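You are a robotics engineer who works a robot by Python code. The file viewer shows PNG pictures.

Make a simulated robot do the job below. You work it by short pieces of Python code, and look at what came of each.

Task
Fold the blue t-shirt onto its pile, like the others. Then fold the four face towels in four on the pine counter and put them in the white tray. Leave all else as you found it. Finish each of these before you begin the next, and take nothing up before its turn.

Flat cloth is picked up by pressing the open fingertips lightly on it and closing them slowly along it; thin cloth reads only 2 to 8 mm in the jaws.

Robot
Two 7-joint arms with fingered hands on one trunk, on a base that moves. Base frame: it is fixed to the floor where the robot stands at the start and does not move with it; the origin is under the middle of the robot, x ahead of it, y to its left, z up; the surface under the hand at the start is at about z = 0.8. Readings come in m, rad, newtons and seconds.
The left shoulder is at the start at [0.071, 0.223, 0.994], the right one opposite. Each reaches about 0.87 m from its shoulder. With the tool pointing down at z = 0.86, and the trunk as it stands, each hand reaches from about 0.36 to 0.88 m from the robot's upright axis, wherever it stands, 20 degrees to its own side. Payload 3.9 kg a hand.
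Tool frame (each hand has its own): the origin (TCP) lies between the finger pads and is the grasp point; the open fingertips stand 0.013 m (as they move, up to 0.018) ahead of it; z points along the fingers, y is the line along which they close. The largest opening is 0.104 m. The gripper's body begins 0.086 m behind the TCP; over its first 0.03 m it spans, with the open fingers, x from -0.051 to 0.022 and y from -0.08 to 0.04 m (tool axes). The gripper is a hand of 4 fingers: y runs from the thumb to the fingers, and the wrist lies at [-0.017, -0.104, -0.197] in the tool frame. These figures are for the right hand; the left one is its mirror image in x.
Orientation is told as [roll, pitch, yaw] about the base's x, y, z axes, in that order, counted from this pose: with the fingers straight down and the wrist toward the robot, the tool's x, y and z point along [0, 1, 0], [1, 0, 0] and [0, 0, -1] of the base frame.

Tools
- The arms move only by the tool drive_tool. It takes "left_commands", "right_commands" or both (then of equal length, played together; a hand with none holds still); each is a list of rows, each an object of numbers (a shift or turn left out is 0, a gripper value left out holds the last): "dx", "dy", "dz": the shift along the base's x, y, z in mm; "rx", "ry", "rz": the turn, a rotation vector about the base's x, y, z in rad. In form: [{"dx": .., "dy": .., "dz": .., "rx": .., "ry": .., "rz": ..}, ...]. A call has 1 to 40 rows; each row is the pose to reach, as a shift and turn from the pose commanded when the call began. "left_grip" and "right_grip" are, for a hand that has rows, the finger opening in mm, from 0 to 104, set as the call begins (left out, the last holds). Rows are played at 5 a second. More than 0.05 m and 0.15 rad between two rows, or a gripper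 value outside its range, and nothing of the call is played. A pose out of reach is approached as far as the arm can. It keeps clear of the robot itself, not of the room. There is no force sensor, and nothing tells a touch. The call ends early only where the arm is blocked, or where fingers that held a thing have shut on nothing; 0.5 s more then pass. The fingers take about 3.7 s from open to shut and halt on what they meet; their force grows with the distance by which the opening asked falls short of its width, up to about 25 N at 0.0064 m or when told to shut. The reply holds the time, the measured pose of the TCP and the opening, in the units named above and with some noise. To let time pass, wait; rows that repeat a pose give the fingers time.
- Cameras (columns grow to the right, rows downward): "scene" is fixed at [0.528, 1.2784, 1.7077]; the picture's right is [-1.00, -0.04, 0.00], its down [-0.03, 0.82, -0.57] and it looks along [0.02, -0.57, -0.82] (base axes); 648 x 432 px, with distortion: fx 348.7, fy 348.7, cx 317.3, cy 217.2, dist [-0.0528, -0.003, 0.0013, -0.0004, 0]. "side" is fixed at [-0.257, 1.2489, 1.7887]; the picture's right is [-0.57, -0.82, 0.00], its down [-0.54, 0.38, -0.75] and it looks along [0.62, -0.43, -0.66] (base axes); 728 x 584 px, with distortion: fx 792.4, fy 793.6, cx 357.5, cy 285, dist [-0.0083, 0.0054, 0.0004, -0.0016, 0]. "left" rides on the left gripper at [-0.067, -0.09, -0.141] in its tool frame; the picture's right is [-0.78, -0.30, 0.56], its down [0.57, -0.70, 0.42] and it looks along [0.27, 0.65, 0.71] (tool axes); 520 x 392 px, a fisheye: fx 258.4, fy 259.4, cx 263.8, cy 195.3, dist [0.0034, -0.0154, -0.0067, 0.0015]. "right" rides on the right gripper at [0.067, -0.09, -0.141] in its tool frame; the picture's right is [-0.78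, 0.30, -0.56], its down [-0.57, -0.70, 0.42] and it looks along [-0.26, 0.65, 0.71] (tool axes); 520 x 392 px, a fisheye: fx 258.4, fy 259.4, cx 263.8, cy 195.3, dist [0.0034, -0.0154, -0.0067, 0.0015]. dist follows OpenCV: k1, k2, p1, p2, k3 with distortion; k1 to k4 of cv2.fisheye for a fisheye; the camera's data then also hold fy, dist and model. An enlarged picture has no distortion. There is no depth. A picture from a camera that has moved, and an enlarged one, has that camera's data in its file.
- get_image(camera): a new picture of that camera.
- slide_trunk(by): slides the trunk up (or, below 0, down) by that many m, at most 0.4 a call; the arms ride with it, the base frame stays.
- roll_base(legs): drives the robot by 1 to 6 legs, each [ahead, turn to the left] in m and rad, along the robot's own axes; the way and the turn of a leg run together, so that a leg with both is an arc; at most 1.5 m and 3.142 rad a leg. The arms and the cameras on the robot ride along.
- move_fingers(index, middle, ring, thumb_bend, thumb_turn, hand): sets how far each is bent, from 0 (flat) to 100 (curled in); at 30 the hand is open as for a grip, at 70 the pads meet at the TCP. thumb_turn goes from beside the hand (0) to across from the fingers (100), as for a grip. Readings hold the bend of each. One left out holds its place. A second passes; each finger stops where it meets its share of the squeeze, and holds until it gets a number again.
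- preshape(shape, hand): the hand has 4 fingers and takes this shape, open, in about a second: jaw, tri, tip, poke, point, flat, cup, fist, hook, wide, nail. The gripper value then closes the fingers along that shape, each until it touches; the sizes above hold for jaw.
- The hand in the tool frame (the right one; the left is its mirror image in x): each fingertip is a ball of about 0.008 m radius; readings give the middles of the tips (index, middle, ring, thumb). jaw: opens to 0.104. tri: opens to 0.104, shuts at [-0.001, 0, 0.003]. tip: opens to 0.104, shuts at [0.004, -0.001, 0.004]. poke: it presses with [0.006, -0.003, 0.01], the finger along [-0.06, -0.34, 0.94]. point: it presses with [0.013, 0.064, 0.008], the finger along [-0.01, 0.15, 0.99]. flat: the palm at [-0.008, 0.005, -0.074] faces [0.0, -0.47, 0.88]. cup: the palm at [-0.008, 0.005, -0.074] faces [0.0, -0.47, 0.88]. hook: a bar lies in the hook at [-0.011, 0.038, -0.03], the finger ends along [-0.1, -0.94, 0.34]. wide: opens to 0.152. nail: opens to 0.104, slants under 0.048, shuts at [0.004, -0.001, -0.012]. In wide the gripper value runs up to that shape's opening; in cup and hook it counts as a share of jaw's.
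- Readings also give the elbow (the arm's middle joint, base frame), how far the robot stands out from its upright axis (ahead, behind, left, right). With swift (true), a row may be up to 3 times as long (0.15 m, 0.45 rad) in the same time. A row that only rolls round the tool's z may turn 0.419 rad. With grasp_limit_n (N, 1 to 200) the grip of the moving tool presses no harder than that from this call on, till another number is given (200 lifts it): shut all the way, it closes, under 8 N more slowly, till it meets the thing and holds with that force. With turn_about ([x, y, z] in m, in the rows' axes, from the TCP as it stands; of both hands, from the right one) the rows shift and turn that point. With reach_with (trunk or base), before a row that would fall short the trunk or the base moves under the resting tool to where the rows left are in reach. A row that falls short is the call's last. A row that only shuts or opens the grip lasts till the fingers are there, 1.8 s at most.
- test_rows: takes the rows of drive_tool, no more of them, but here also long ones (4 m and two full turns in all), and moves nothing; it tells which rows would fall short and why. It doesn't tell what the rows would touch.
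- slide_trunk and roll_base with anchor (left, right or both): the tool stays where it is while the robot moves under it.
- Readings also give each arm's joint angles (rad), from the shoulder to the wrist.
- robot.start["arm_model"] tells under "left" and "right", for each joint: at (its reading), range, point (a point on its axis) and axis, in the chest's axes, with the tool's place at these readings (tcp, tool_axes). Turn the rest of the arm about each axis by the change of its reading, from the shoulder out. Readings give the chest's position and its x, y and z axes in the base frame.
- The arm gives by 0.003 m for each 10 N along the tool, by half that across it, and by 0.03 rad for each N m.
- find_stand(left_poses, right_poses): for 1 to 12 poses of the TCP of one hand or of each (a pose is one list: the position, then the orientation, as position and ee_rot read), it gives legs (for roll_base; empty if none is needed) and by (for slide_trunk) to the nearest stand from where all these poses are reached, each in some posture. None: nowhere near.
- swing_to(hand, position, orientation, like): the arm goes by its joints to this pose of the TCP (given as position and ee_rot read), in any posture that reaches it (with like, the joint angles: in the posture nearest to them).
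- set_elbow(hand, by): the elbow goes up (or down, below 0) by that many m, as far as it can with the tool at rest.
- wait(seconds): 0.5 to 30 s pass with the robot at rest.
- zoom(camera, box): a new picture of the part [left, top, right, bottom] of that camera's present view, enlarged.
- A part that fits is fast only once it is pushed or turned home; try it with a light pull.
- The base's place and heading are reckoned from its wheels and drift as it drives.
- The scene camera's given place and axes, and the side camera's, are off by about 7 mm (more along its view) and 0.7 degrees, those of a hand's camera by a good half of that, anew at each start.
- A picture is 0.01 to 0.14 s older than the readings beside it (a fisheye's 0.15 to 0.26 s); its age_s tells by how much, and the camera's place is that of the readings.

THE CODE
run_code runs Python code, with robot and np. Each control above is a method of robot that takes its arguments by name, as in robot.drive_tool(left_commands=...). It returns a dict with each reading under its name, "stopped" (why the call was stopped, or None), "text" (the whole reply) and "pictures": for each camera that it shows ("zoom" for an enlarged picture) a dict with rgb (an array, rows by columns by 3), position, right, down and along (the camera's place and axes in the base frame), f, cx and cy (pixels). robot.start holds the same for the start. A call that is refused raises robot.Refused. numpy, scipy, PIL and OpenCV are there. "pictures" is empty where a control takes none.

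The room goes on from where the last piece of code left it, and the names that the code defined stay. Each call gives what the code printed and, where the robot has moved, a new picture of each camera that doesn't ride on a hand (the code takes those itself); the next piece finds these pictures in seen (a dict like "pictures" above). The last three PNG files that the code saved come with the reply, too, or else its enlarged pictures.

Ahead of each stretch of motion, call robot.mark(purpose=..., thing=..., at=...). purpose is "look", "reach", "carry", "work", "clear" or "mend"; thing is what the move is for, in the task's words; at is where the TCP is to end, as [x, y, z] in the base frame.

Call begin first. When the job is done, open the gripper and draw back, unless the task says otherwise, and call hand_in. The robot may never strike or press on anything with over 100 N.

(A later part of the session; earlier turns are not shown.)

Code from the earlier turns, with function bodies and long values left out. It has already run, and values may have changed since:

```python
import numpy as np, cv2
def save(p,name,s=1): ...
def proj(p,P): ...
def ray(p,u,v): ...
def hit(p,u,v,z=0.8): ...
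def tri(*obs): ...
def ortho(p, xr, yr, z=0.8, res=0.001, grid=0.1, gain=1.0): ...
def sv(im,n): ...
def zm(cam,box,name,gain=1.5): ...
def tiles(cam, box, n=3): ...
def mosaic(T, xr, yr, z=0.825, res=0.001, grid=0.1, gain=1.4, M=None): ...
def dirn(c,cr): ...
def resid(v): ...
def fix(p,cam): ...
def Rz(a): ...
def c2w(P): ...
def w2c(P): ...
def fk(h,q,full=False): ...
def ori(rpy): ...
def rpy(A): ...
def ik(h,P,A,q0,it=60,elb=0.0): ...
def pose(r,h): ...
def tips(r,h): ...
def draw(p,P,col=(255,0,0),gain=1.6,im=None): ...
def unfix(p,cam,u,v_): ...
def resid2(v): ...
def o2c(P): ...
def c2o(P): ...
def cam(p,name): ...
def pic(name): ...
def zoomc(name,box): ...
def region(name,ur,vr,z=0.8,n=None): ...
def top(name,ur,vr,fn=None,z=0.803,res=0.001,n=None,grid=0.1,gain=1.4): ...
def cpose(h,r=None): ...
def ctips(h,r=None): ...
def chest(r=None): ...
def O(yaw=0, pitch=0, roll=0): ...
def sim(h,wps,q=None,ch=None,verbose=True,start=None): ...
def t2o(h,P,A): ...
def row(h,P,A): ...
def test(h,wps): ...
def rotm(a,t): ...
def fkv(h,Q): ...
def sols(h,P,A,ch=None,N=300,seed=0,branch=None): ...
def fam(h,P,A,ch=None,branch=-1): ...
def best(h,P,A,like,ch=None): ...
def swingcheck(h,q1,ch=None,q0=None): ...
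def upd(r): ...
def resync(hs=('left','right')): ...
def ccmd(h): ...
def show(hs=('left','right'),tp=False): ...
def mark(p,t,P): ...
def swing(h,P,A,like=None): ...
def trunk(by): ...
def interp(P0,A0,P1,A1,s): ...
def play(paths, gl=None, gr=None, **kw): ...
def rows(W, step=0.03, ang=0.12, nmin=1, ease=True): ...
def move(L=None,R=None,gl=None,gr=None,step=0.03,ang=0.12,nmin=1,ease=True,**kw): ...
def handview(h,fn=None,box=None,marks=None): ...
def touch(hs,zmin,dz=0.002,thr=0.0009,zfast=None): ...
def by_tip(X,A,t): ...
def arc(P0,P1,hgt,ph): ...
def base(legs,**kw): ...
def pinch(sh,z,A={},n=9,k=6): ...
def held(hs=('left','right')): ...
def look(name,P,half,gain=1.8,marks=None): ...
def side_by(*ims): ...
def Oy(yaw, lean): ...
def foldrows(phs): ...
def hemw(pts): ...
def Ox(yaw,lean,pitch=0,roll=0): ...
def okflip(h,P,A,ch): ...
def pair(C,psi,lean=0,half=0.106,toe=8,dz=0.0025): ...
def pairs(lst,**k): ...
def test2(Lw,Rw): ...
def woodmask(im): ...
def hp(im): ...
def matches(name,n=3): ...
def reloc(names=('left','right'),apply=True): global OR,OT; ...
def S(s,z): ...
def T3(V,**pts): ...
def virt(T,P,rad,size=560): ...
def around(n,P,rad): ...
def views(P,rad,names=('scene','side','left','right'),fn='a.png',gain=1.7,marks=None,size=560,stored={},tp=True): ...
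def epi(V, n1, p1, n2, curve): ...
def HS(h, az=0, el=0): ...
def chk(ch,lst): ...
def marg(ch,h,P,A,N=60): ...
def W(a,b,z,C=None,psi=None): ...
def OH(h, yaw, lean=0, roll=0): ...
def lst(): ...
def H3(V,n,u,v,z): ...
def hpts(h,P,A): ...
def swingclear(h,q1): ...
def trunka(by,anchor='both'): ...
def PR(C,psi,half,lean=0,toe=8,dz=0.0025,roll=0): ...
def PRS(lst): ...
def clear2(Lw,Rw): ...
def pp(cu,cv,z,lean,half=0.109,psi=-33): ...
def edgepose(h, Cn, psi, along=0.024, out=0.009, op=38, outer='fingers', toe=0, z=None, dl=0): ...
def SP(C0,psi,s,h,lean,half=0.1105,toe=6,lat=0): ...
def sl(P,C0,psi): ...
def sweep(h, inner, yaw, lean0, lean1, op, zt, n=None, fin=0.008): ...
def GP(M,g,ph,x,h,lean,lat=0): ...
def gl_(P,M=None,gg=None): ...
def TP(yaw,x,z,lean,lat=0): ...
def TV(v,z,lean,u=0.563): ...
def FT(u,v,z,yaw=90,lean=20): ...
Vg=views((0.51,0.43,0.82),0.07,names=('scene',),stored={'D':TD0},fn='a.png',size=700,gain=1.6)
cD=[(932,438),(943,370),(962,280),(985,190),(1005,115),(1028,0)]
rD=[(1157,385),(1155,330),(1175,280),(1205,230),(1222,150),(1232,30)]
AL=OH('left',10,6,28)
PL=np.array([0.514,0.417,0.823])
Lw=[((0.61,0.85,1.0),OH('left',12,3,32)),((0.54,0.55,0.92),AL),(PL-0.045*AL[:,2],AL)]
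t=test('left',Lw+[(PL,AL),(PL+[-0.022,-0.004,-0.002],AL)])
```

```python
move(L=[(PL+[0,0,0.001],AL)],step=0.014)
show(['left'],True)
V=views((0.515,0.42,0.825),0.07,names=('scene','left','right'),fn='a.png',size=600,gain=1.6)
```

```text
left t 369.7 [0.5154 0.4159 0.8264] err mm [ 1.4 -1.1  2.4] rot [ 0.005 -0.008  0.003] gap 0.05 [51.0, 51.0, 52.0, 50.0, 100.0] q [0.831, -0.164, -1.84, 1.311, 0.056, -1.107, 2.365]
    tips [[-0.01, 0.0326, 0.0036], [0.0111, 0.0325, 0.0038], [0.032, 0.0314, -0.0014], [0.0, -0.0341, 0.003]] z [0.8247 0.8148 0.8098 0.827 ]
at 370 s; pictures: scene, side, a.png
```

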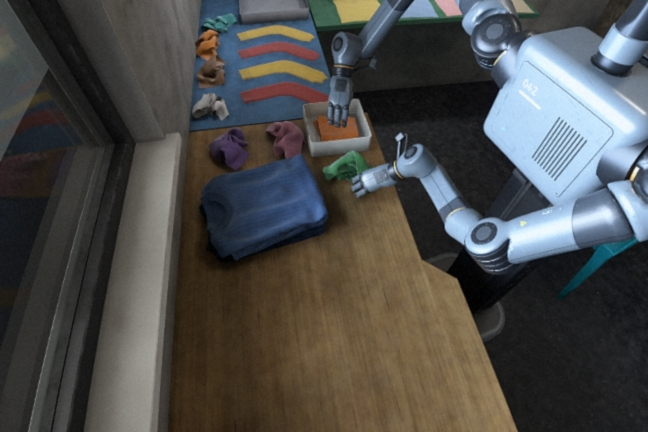

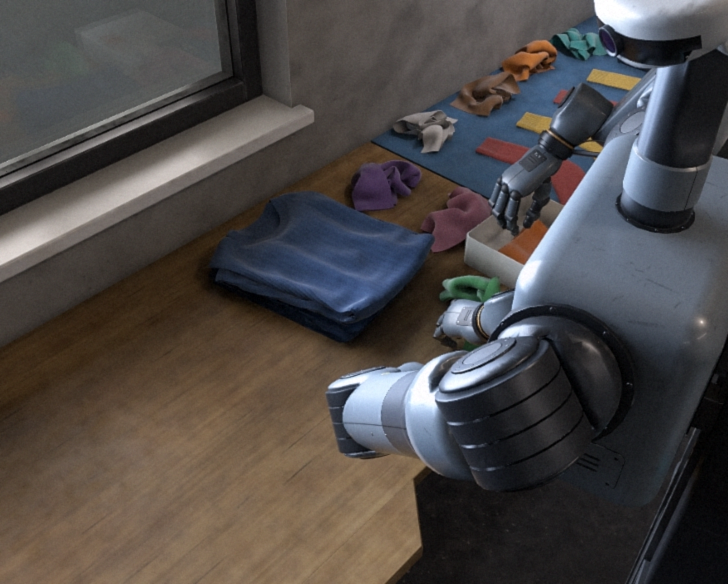

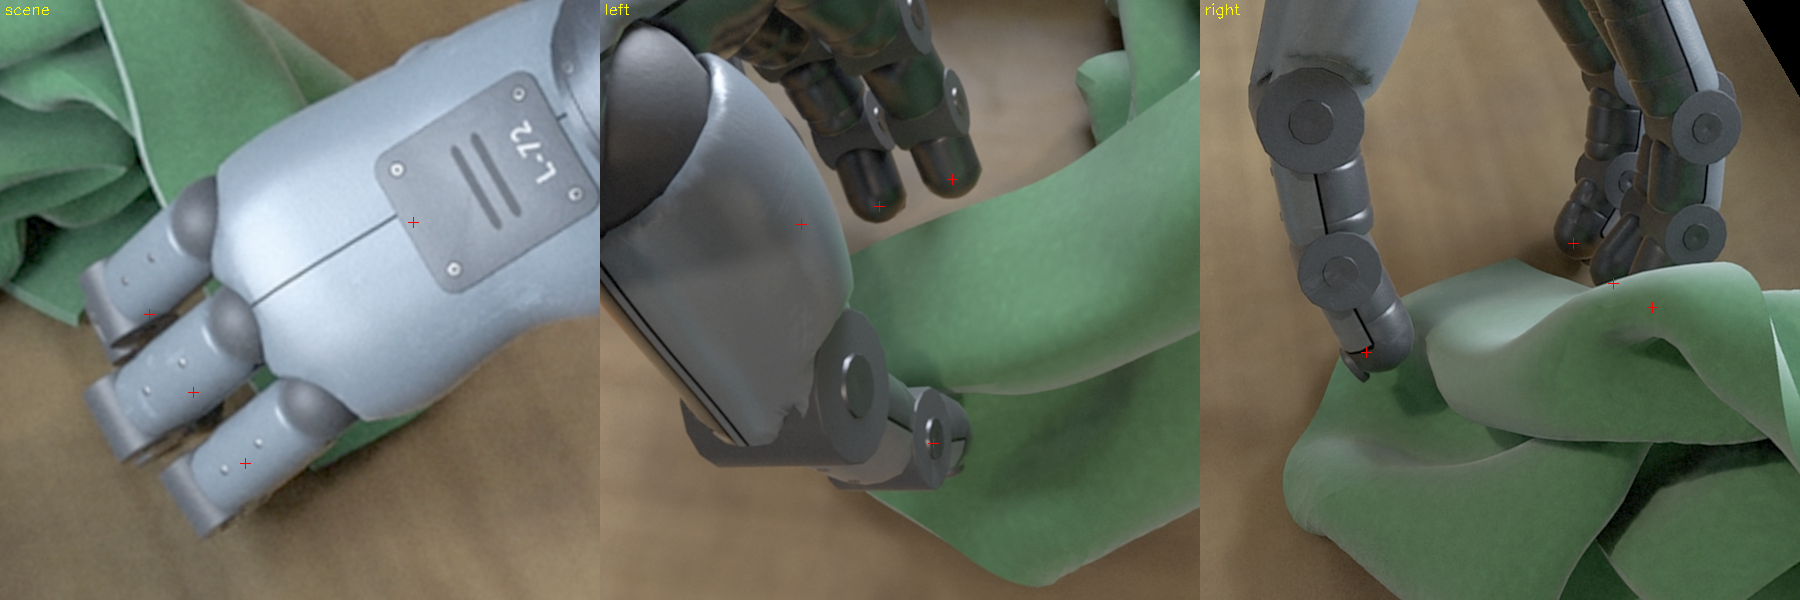

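```python
pinch({'left':-0.019},{'left':0.824},n=11,k=9)
show(['left'],True)
V=views((0.505,0.42,0.825),0.07,names=('scene','left','right'),fn='a.png',size=600,gain=1.6)
```

```text
left gap 0.0 thumb to index, middle mm [19.9 18.7] [70.0, 70.0, 72.0, 70.0, 100.0] (empty 12.7, 15.0)
left t 372.4 [0.4966 0.4117 0.8229] err mm [ 1.2 -2.  -1.1] rot [-0.002  0.001  0.   ] gap 0.0 [70.0, 70.0, 72.0, 70.0, 100.0] q [0.698, -0.161, -1.794, 1.319, -0.04, -1.131, 2.288]
    tips [[-0.0067, 0.0049, 0.0054], [0.0108, 0.0029, 0.0062], [0.0306, 0.0009, -0.0004], [0.0016, -0.0131, 0.0034]] z [0.8208 0.8121 0.8088 0.8206]
at 373 s; pictures: scene, side, a.png
```

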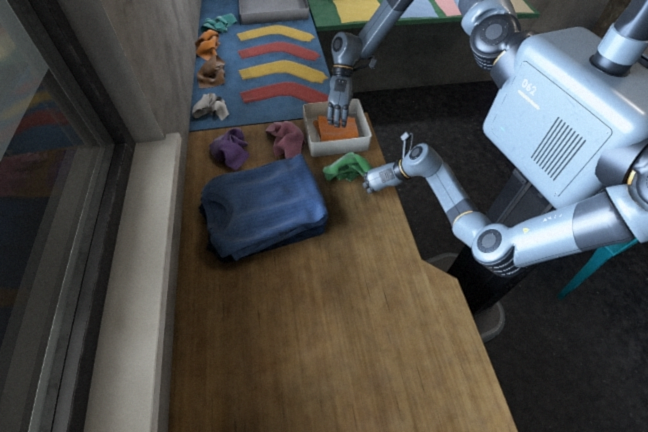

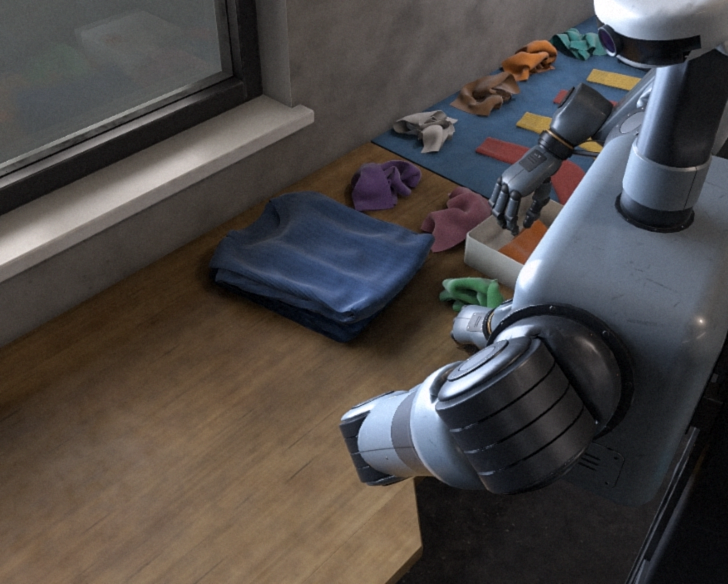

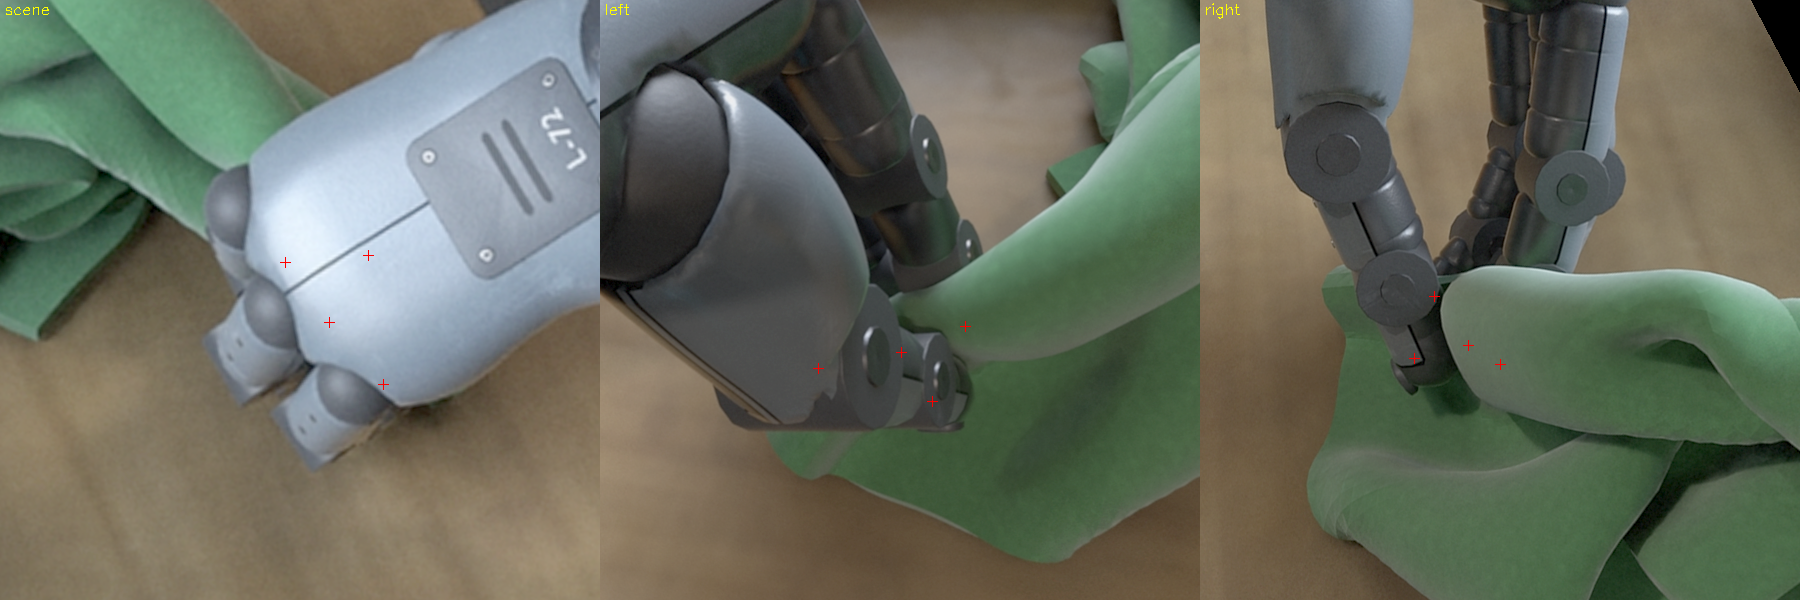

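```python
Lw=[((0.51,0.435,0.855),OH('left',10,4,26)),((0.54,0.56,0.88),OH('left',10,0,20)),((0.575,0.75,0.885),OH('left',10,0,12)),((0.63,0.94,0.885),OH('left',10,0,8))]
Rw=[((0.569,0.25,0.948),Oy(68,0)),((0.575,0.28,0.955),Oy(66,0)),((0.59,0.40,0.96),Oy(62,0)),((0.60,0.54,0.96),Oy(55,0))]
clear2(Lw,Rw)
if test2(Lw,Rw):
    mark('work','green face towel',Lw[-1][0]);move(Lw,Rw,gr=38,step=0.03)
held(['left']);show()
V=views((0.60,0.80,0.83),0.17,fn='a.png',size=640,gain=1.5)
```

```text
hand clearance [np.float64(0.193), np.float64(0.255), np.float64(0.288), np.float64(0.315)]
every row is in reach
left gap 0.0 thumb to index, middle mm [18.8 18.6] [70.0, 70.0, 72.0, 70.0, 100.0] (empty 12.7, 15.0)
left t 377.3 [0.6314 0.9379 0.8842] err mm [ 1.4 -2.1 -0.8] rot [-0.001 -0.002 -0.002] gap 0.0 [70.0, 70.0, 72.0, 70.0, 100.0] q [0.913, 1.215, -1.648, 1.993, 0.197, -0.7, 1.761]
right t 377.3 [0.5992 0.5393 0.9593] err mm [-0.8 -0.7 -0.7] rot [ 0.     0.    -0.003] gap 0.0348 [55.0, 55.0, 55.0, 58.0, 100.0] q [1.052, 1.728, -1.637, 2.154, -1.621, 0.288, 3.004]
at 378 s; pictures: scene, side, a.png
```

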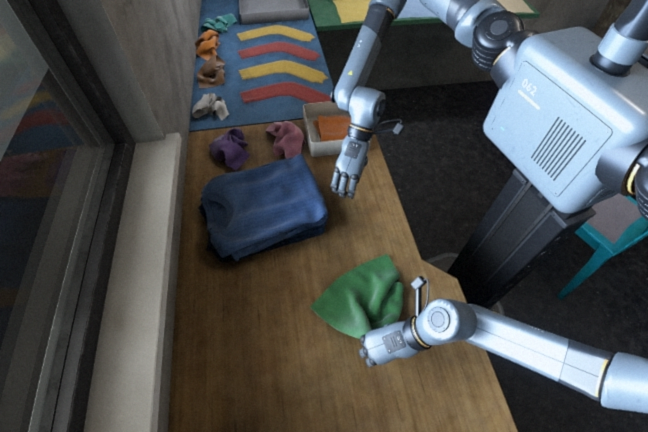

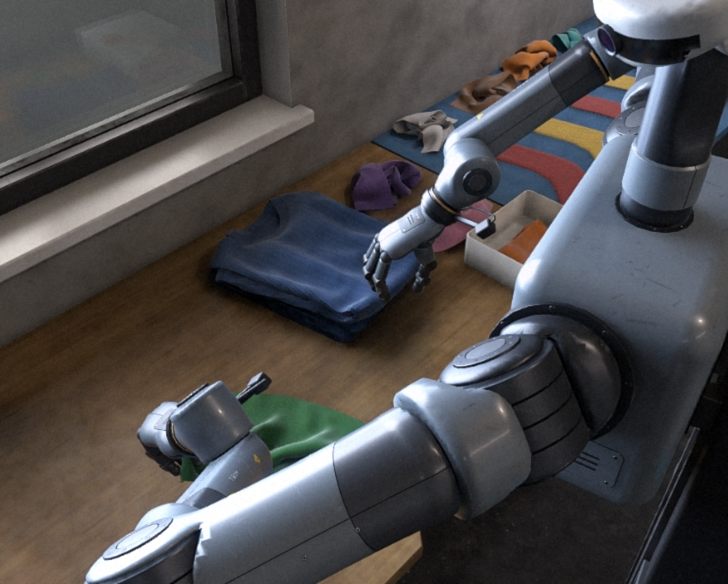

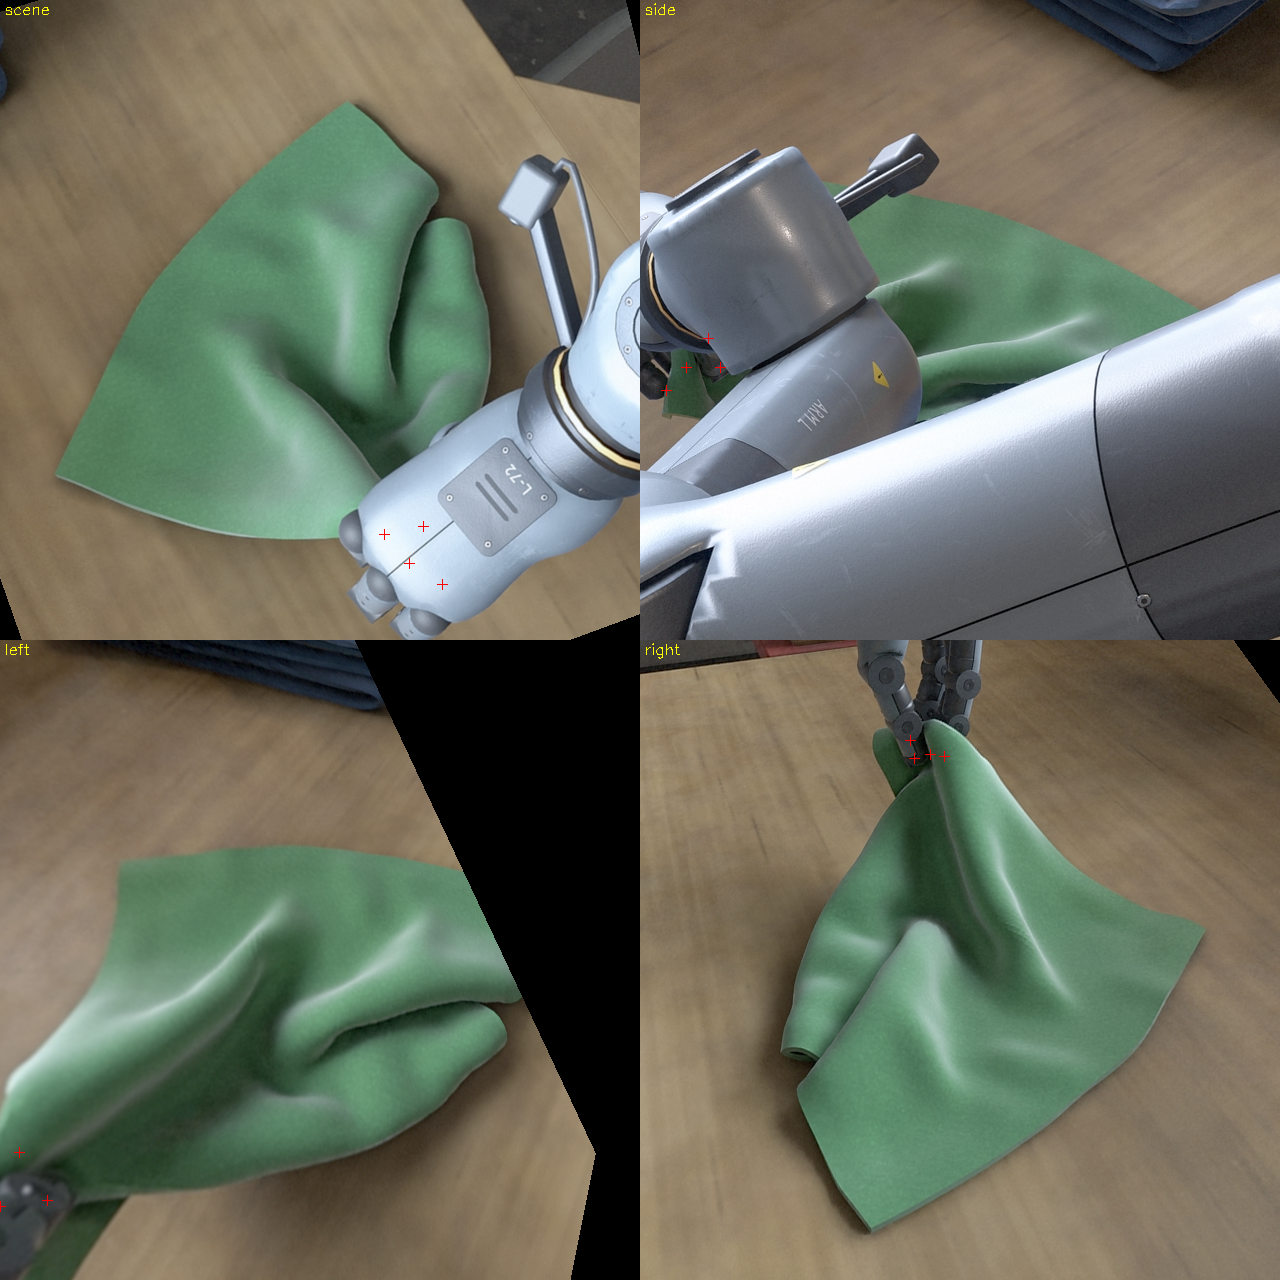

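```python
G3=T3(V,scene=(57,472),left=(120,862),right=(1205,928));G3s=H3(V,'scene',57,472,0.805);e=H3(V,'scene',150,512,0.806)
ps=np.degrees(np.arctan2(*(e-G3s)[[1,0]]))-90;print(G3s,e,ps,np.degrees(np.arctan2(*(H3(V,'scene',110,365,0.805)-G3s)[[1,0]])))
PRr,AR=edgepose('right',G3s,ps,along=0.026,out=0.010);print(PRr)
Rw=[((0.68,0.68,0.93),Oy(45,2)),(PRr+[0,0,0.035],AR)]
print(np.linalg.norm(hpts('left',*ccmd('left'))[:,None]-hpts('right',PRr,AR)[None],axis=2).min())
t=test('right',Rw+[(PRr,AR)])
im,T=top('scene',(0.42,0.85),(0.62,1.04),'a.png',z=0.805,res=0.0005,grid=0.05)
```

```text
[0.7571 0.7997 0.8069] res mm [1.3 2.8 2. ]
[0.7583 0.7991 0.805 ] [0.7256 0.8429 0.806 ] 36.79005065168268 -141.6684867258253
[0.7292 0.8098 0.817 ]
0.12081404435712453
right right hand would fall short: row 2, 3 (row 2: joint 5, 7 at its end (1 is at the shoulder); short by 0.041 m and 0.052 rad; another posture of the arm reaches the last pose; with reach_with the robot looks for a place from which the rows are in reach)
right fingertips at the last pose, as now bent (base frame): [[0.598, 0.978, 0.811], [0.613, 0.965, 0.811], [0.629, 0.951, 0.814], [0.57, 0.932, 0.815]]
at 378 s; pictures: scene, side, a.png
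```

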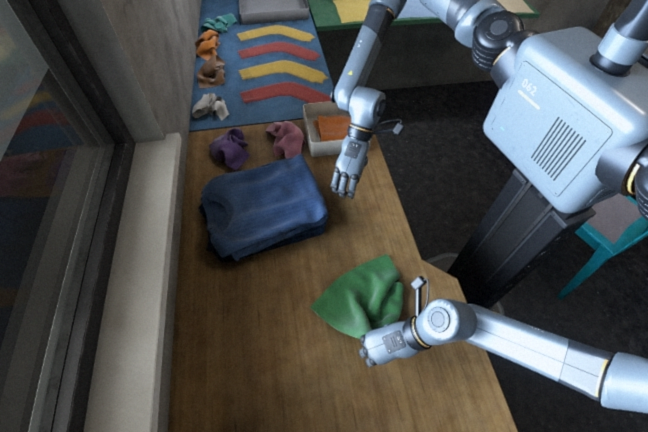

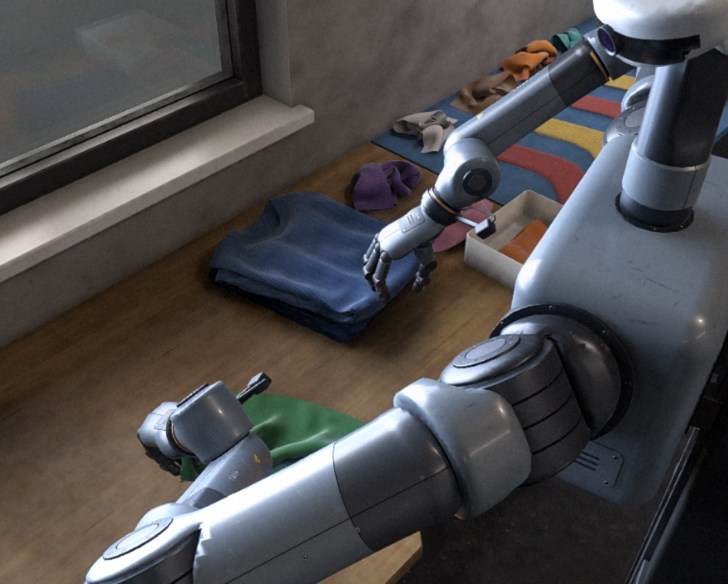

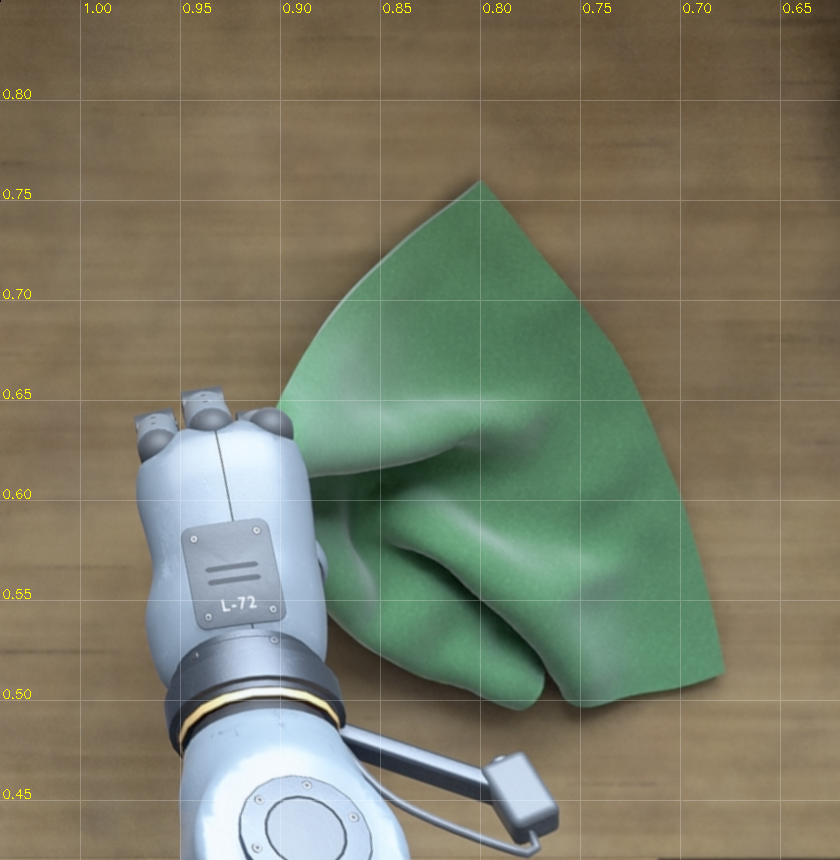

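```python
def pickq(h,P,A,like):
    Q,E,mg=sols(h,P,A,branch=-1);m=(Q[:,5]<-0.05)&(Q[:,2]<-0.8)&(mg>0.15);Q=Q[m];E=E[m]
    i=np.argmin(np.abs(Q-like).sum(1));print(np.round(Q[i],2),np.round(E[i],2),np.round(swingclear(h,Q[i]),3));swingcheck(h,Q[i]);return Q[i]
Pw=PRr+[-0.003,-0.005,0.05]
qw=pickq('right',Pw,AR,np.array([1.1,0.6,-1.7,1.3,0.5,-0.7,1.2]))
```

```text
[ 1.14  0.61 -1.67  1.55  0.6  -0.76  1.26] [0.56 0.43 1.21] [0.099 0.315 0.865]
   tcp [0.6  0.54 0.96] z [ 0.  0. -1.] wrist [0.55 0.44 1.16] elb [0.41 0.21 1.36]
   tcp [0.62 0.6  0.98] z [ 0.   0.2 -1. ] wrist [0.58 0.47 1.15] elb [0.44 0.22 1.34]
   tcp [0.66 0.66 0.99] z [ 0.1  0.3 -1. ] wrist [0.6  0.51 1.15] elb [0.47 0.24 1.32]
   tcp [0.69 0.7  1.  ] z [ 0.1  0.4 -0.9] wrist [0.62 0.54 1.14] elb [0.5  0.26 1.3 ]
   tcp [0.73 0.74 1.  ] z [ 0.1  0.4 -0.9] wrist [0.64 0.58 1.13] elb [0.52 0.29 1.28]
   tcp [0.75 0.76 0.98] z [ 0.2  0.3 -0.9] wrist [0.66 0.62 1.12] elb [0.54 0.32 1.26]
   tcp [0.76 0.78 0.95] z [ 0.2  0.3 -1. ] wrist [0.67 0.66 1.1 ] elb [0.55 0.36 1.24]
   tcp [0.76 0.79 0.91] z [ 0.1  0.1 -1. ] wrist [0.67 0.7  1.09] elb [0.56 0.39 1.23]
   tcp [0.73 0.8  0.87] z [-0. -0. -1.] wrist [0.66 0.74 1.07] elb [0.56 0.43 1.21]
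at 378 s; pictures: none, as the robot has not moved
```

```python
mark('reach','green face towel',PRr)
swing('right',Pw,AR,qw);show(['right'],True)
off=PRr-cpose('right')[0]-[0,0,0.008]
V=views(G3s+[-0.02,0.005,0],0.07,names=('scene','left','right'),fn='a.png',size=600,gain=1.6,marks=ctips('right')+off)
```

```text
right t 380.9 [0.7254 0.8042 0.8668] err mm [-0.8 -0.5 -0.2] rot [-0.003  0.004 -0.002] gap 0.0348 [55.0, 55.0, 55.0, 58.0, 100.0] q [1.094, 0.616, -1.611, 1.557, 0.592, -0.787, 1.216]
    tips [[0.0088, 0.027, 0.0045], [-0.0112, 0.0264, 0.0035], [-0.0328, 0.0269, 0.0014], [0.0006, -0.0264, 0.0036]] z [0.8605 0.8616 0.8636 0.8649]
at 381 s; pictures: scene, side, a.png
```

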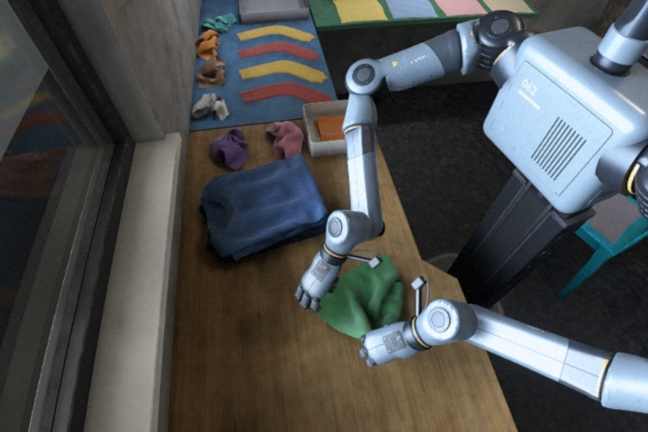

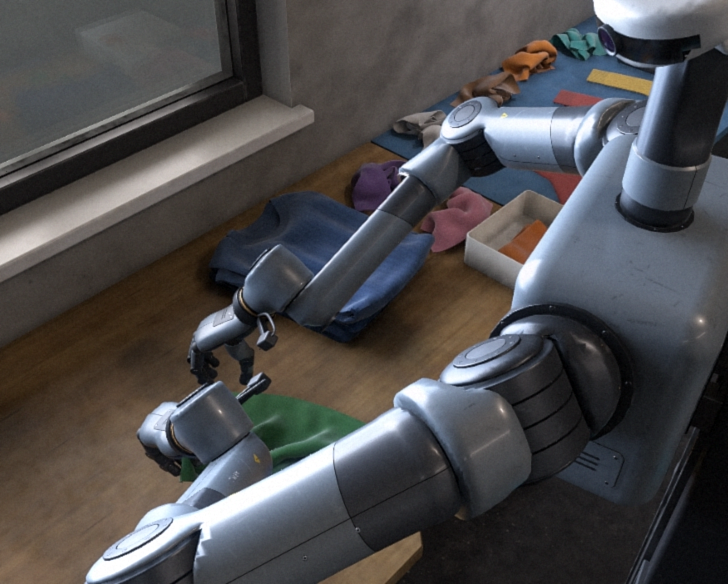

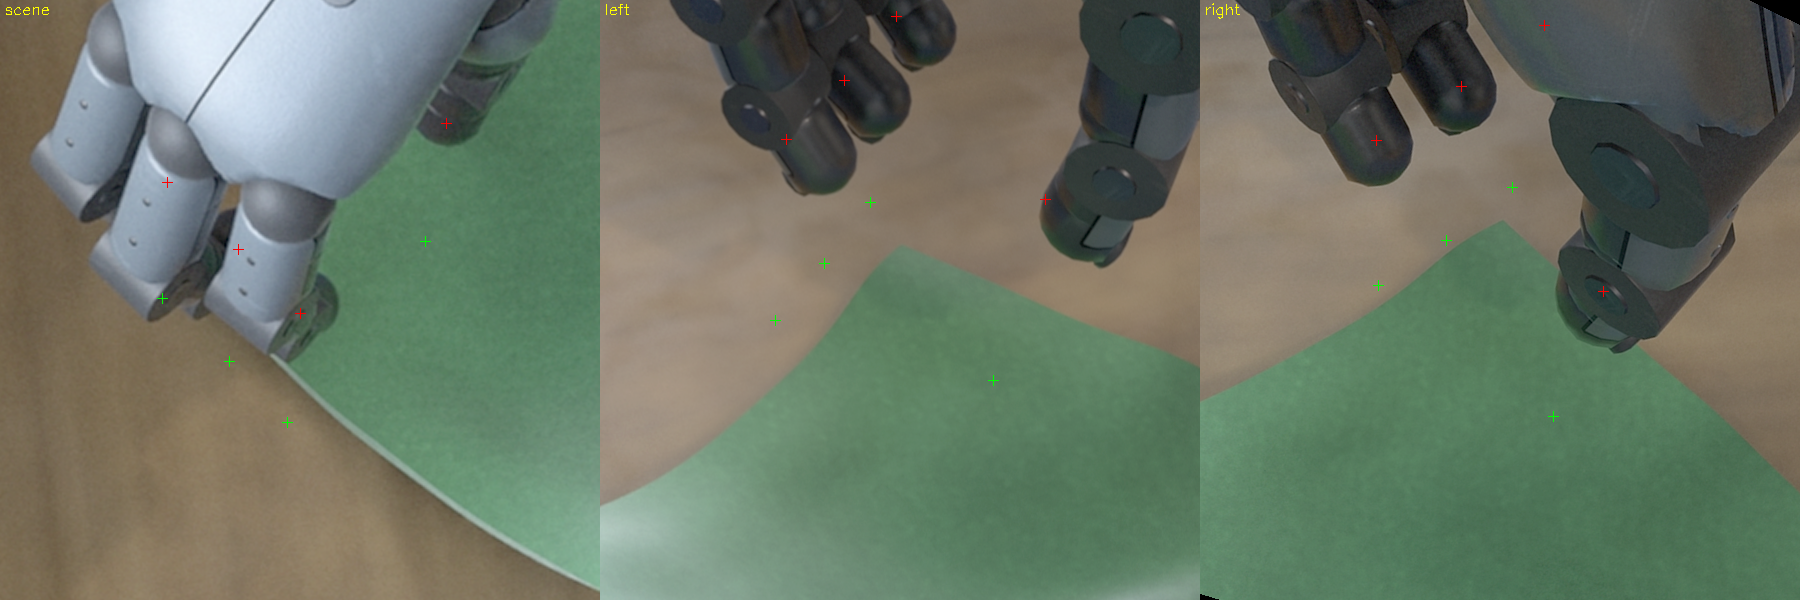

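```python
fr=AR[:,1]*[1,1,0];P_=PRr-0.001*fr;P_[2]=0.814
move(R=[(P_,AR)],gr=40,step=0.013)
show(['right'],True)
e=cpose('right')[0][2]-ccmd('right')[0][2];print('press',e)
if 0.0007<e<0.005:
    pinch({'right':-0.017},{'right':0.8135},n=10,k=8)
z2,i2=handview('right','a.png')
```

```text
right t 382.6 [0.7277 0.81   0.8165] err mm [-0.6  0.8  2.5] rot [ 0.003 -0.    -0.001] gap 0.0382 [55.0, 55.0, 54.0, 55.0, 100.0] q [1.016, 0.508, -1.623, 1.372, 0.524, -0.702, 1.215]
    tips [[0.0088, 0.027, 0.0045], [-0.0112, 0.0264, 0.0035], [-0.0316, 0.0286, 0.0014], [0.0, -0.0279, 0.0029]] z [0.8104 0.8114 0.8134 0.8153]
press 0.0025000000000000577
right gap 0.0 thumb to index, middle mm [17.3 20.3] [71.0, 71.0, 72.0, 67.0, 100.0] (empty 12.7, 15.0)
at 385 s; pictures: scene, side, a.png
```

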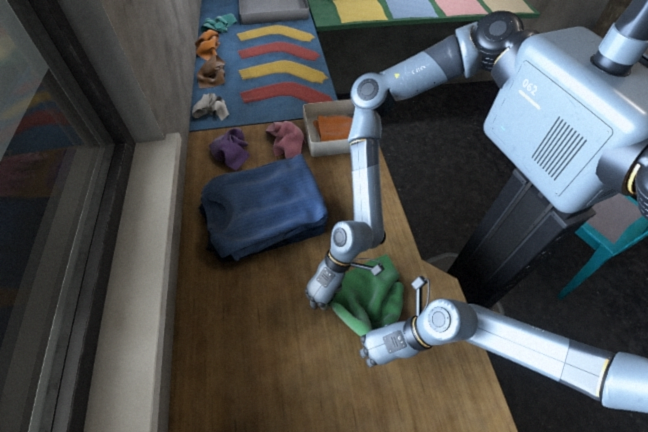

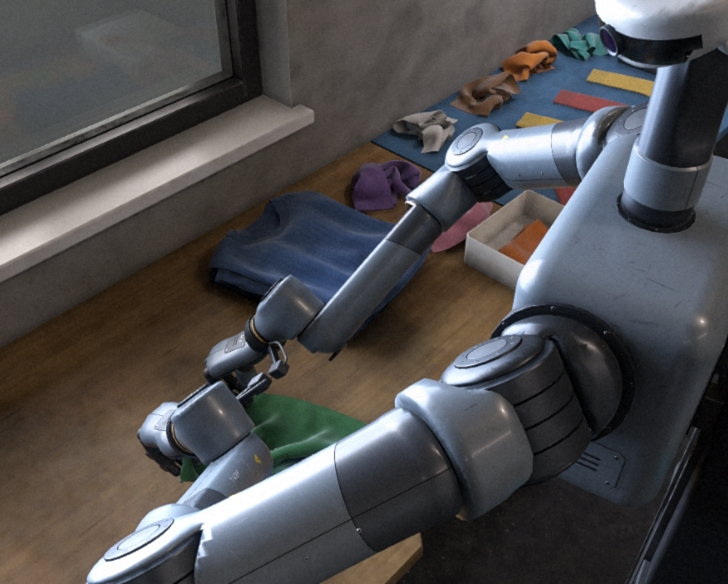

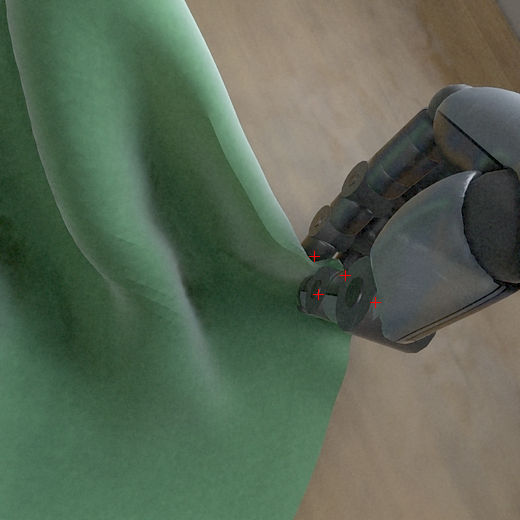

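```python
Lw,Rw=PRS([((0.675,0.868,0.91),24,0.088,0,10,0.0025,4),((0.665,0.862,1.0),16,0.093,0,9,0.0025,3),((0.655,0.86,1.085),12,0.096,0,8,0.0025,3)])
Lw[0]=(Lw[0][0]+[0,0,0.01],Lw[0][1]);Rw[0]=(Rw[0][0]-[0,0,0.02],Rw[0][1])
clear2(Lw,Rw)
if test2(Lw,Rw):
    mark('work','green face towel',Rw[-1][0]);move(Lw,Rw,step=0.028)
held();show()
V=views((0.655,0.86,0.95),0.22,fn='a.png',size=640,gain=1.3)
```

```text
hand clearance [np.float64(0.098), np.float64(0.097), np.float64(0.099)]
every row is in reach
left gap 0.0 thumb to index, middle mm [18.8 18.5] [70.0, 70.0, 72.0, 70.0, 100.0] (empty 12.7, 15.0)
right gap 0.0 thumb to index, middle mm [17.6 18.9] [70.0, 70.0, 72.0, 68.0, 100.0] (empty 12.7, 15.0)
left t 387.9 [0.6363 0.9518 1.0811] err mm [ 1.3 -2.1 -1.4] rot [-0.004  0.001 -0.   ] gap 0.0 [70.0, 70.0, 72.0, 70.0, 100.0] q [1.337, 1.538, -1.557, 2.344, 0.864, -0.862, 1.293]
right t 387.9 [0.6748 0.7662 1.0874] err mm [-0.2  0.1 -0.1] rot [ 0.002  0.001 -0.003] gap 0.0 [70.0, 70.0, 72.0, 68.0, 100.0] q [1.246, 0.97, -1.323, 2.215, 0.768, -1.314, 1.513]
at 392 s; pictures: scene, side, a.png
```

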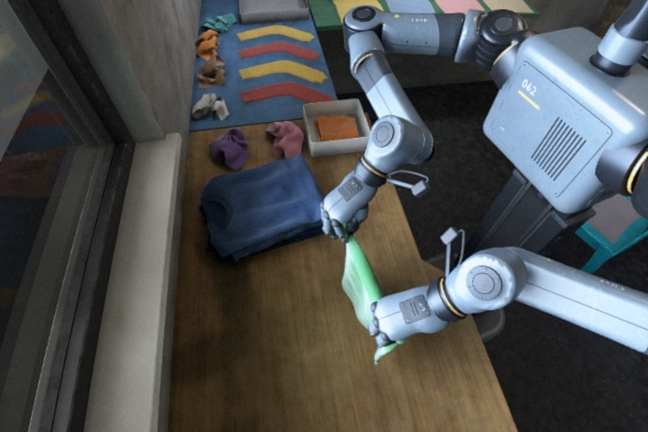

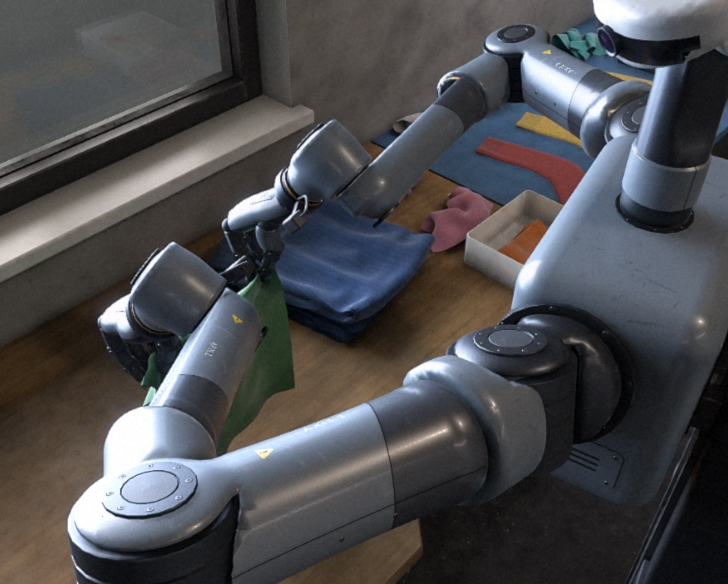

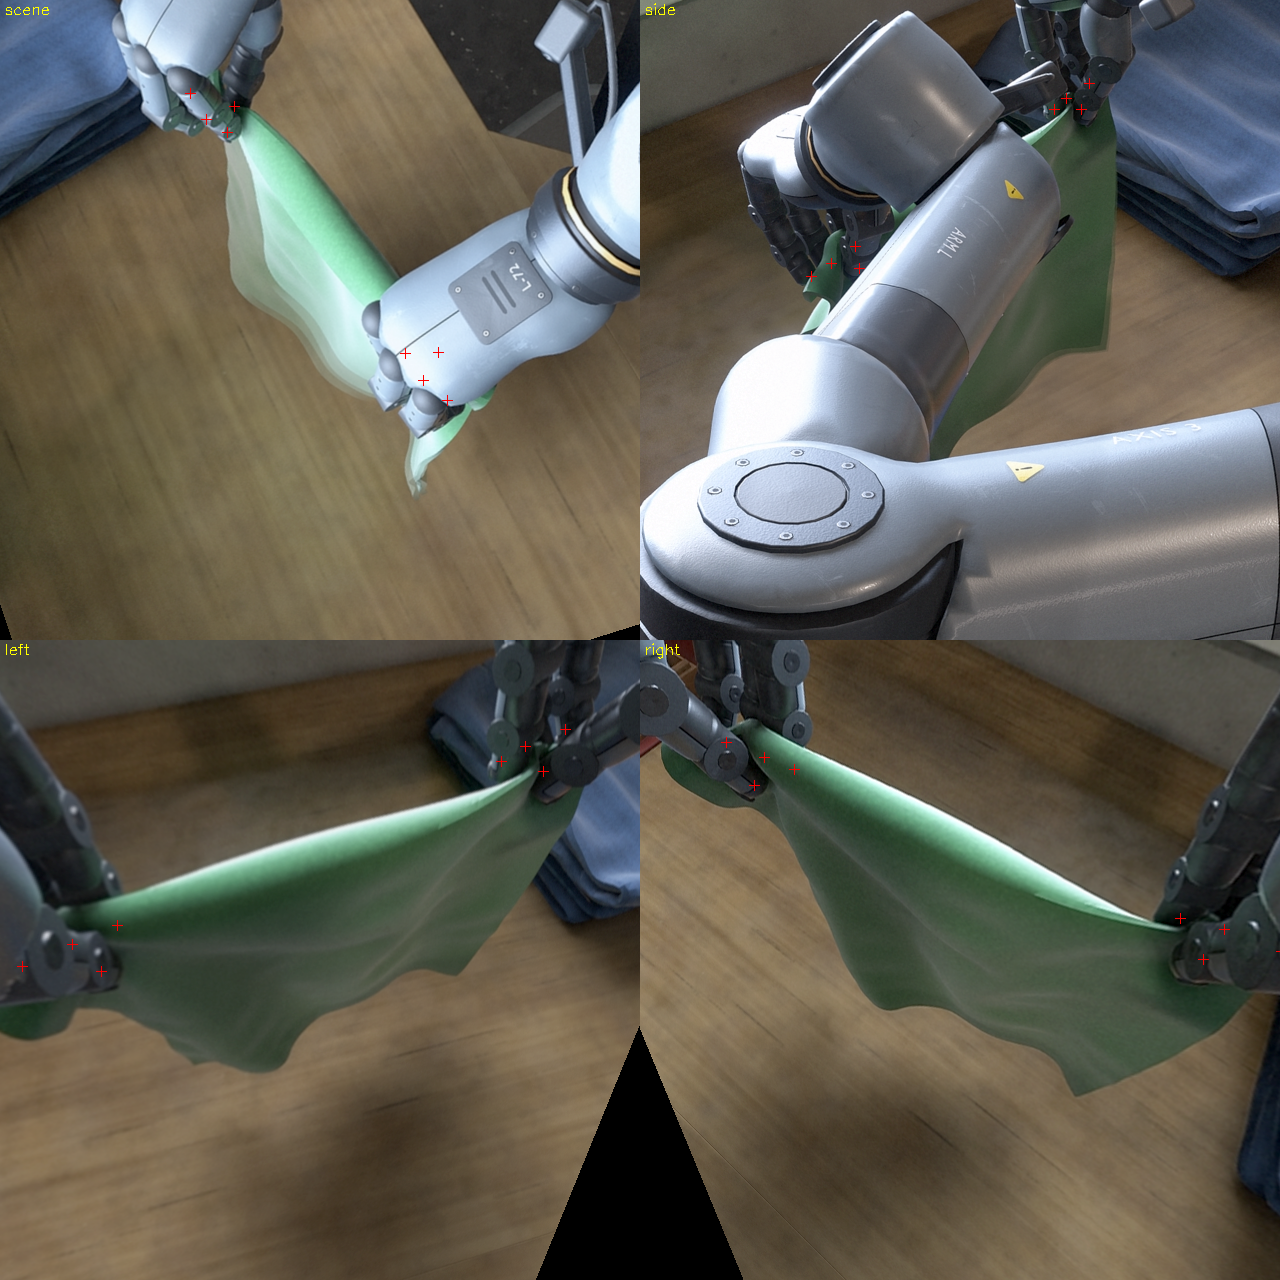

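```python
BR=T3(V,side=(1107,347),left=(458,975),right=(1078,1095));BL=T3(V,scene=(417,495),left=(195,1062))
Lw,Rw=PRS([((0.655,0.86,1.083),12,0.102,0,7,0.005,2)]);move(Lw,Rw,step=0.006)
held();show()
V=views((0.655,0.86,0.95),0.22,fn='a.png',size=640,gain=1.3)
```

```text
[0.6472 0.7324 0.8514] res mm [0.3 2.9 3. ]
[0.6308 0.9793 0.8408] res mm [1.2 1.2]
left gap 0.0 thumb to index, middle mm [18.8 18.5] [70.0, 70.0, 72.0, 70.0, 100.0] (empty 12.7, 15.0)
right gap 0.0 thumb to index, middle mm [17.6 18.9] [70.0, 70.0, 72.0, 68.0, 100.0] (empty 12.7, 15.0)
left t 393.3 [0.6353 0.9564 1.0773] err mm [ 1.5 -3.3 -0.7] rot [-0.004  0.005 -0.004] gap 0.0 [70.0, 70.0, 72.0, 70.0, 100.0] q [1.33, 1.532, -1.562, 2.34, 0.848, -0.88, 1.304]
right t 393.3 [0.6747 0.7611 1.0885] err mm [-1.5  0.8  0.5] rot [ 0.005 -0.001  0.001] gap 0.0 [70.0, 70.0, 72.0, 68.0, 100.0] q [1.248, 0.977, -1.325, 2.224, 0.766, -1.335, 1.518]
at 395 s; pictures: scene, side, a.png
```

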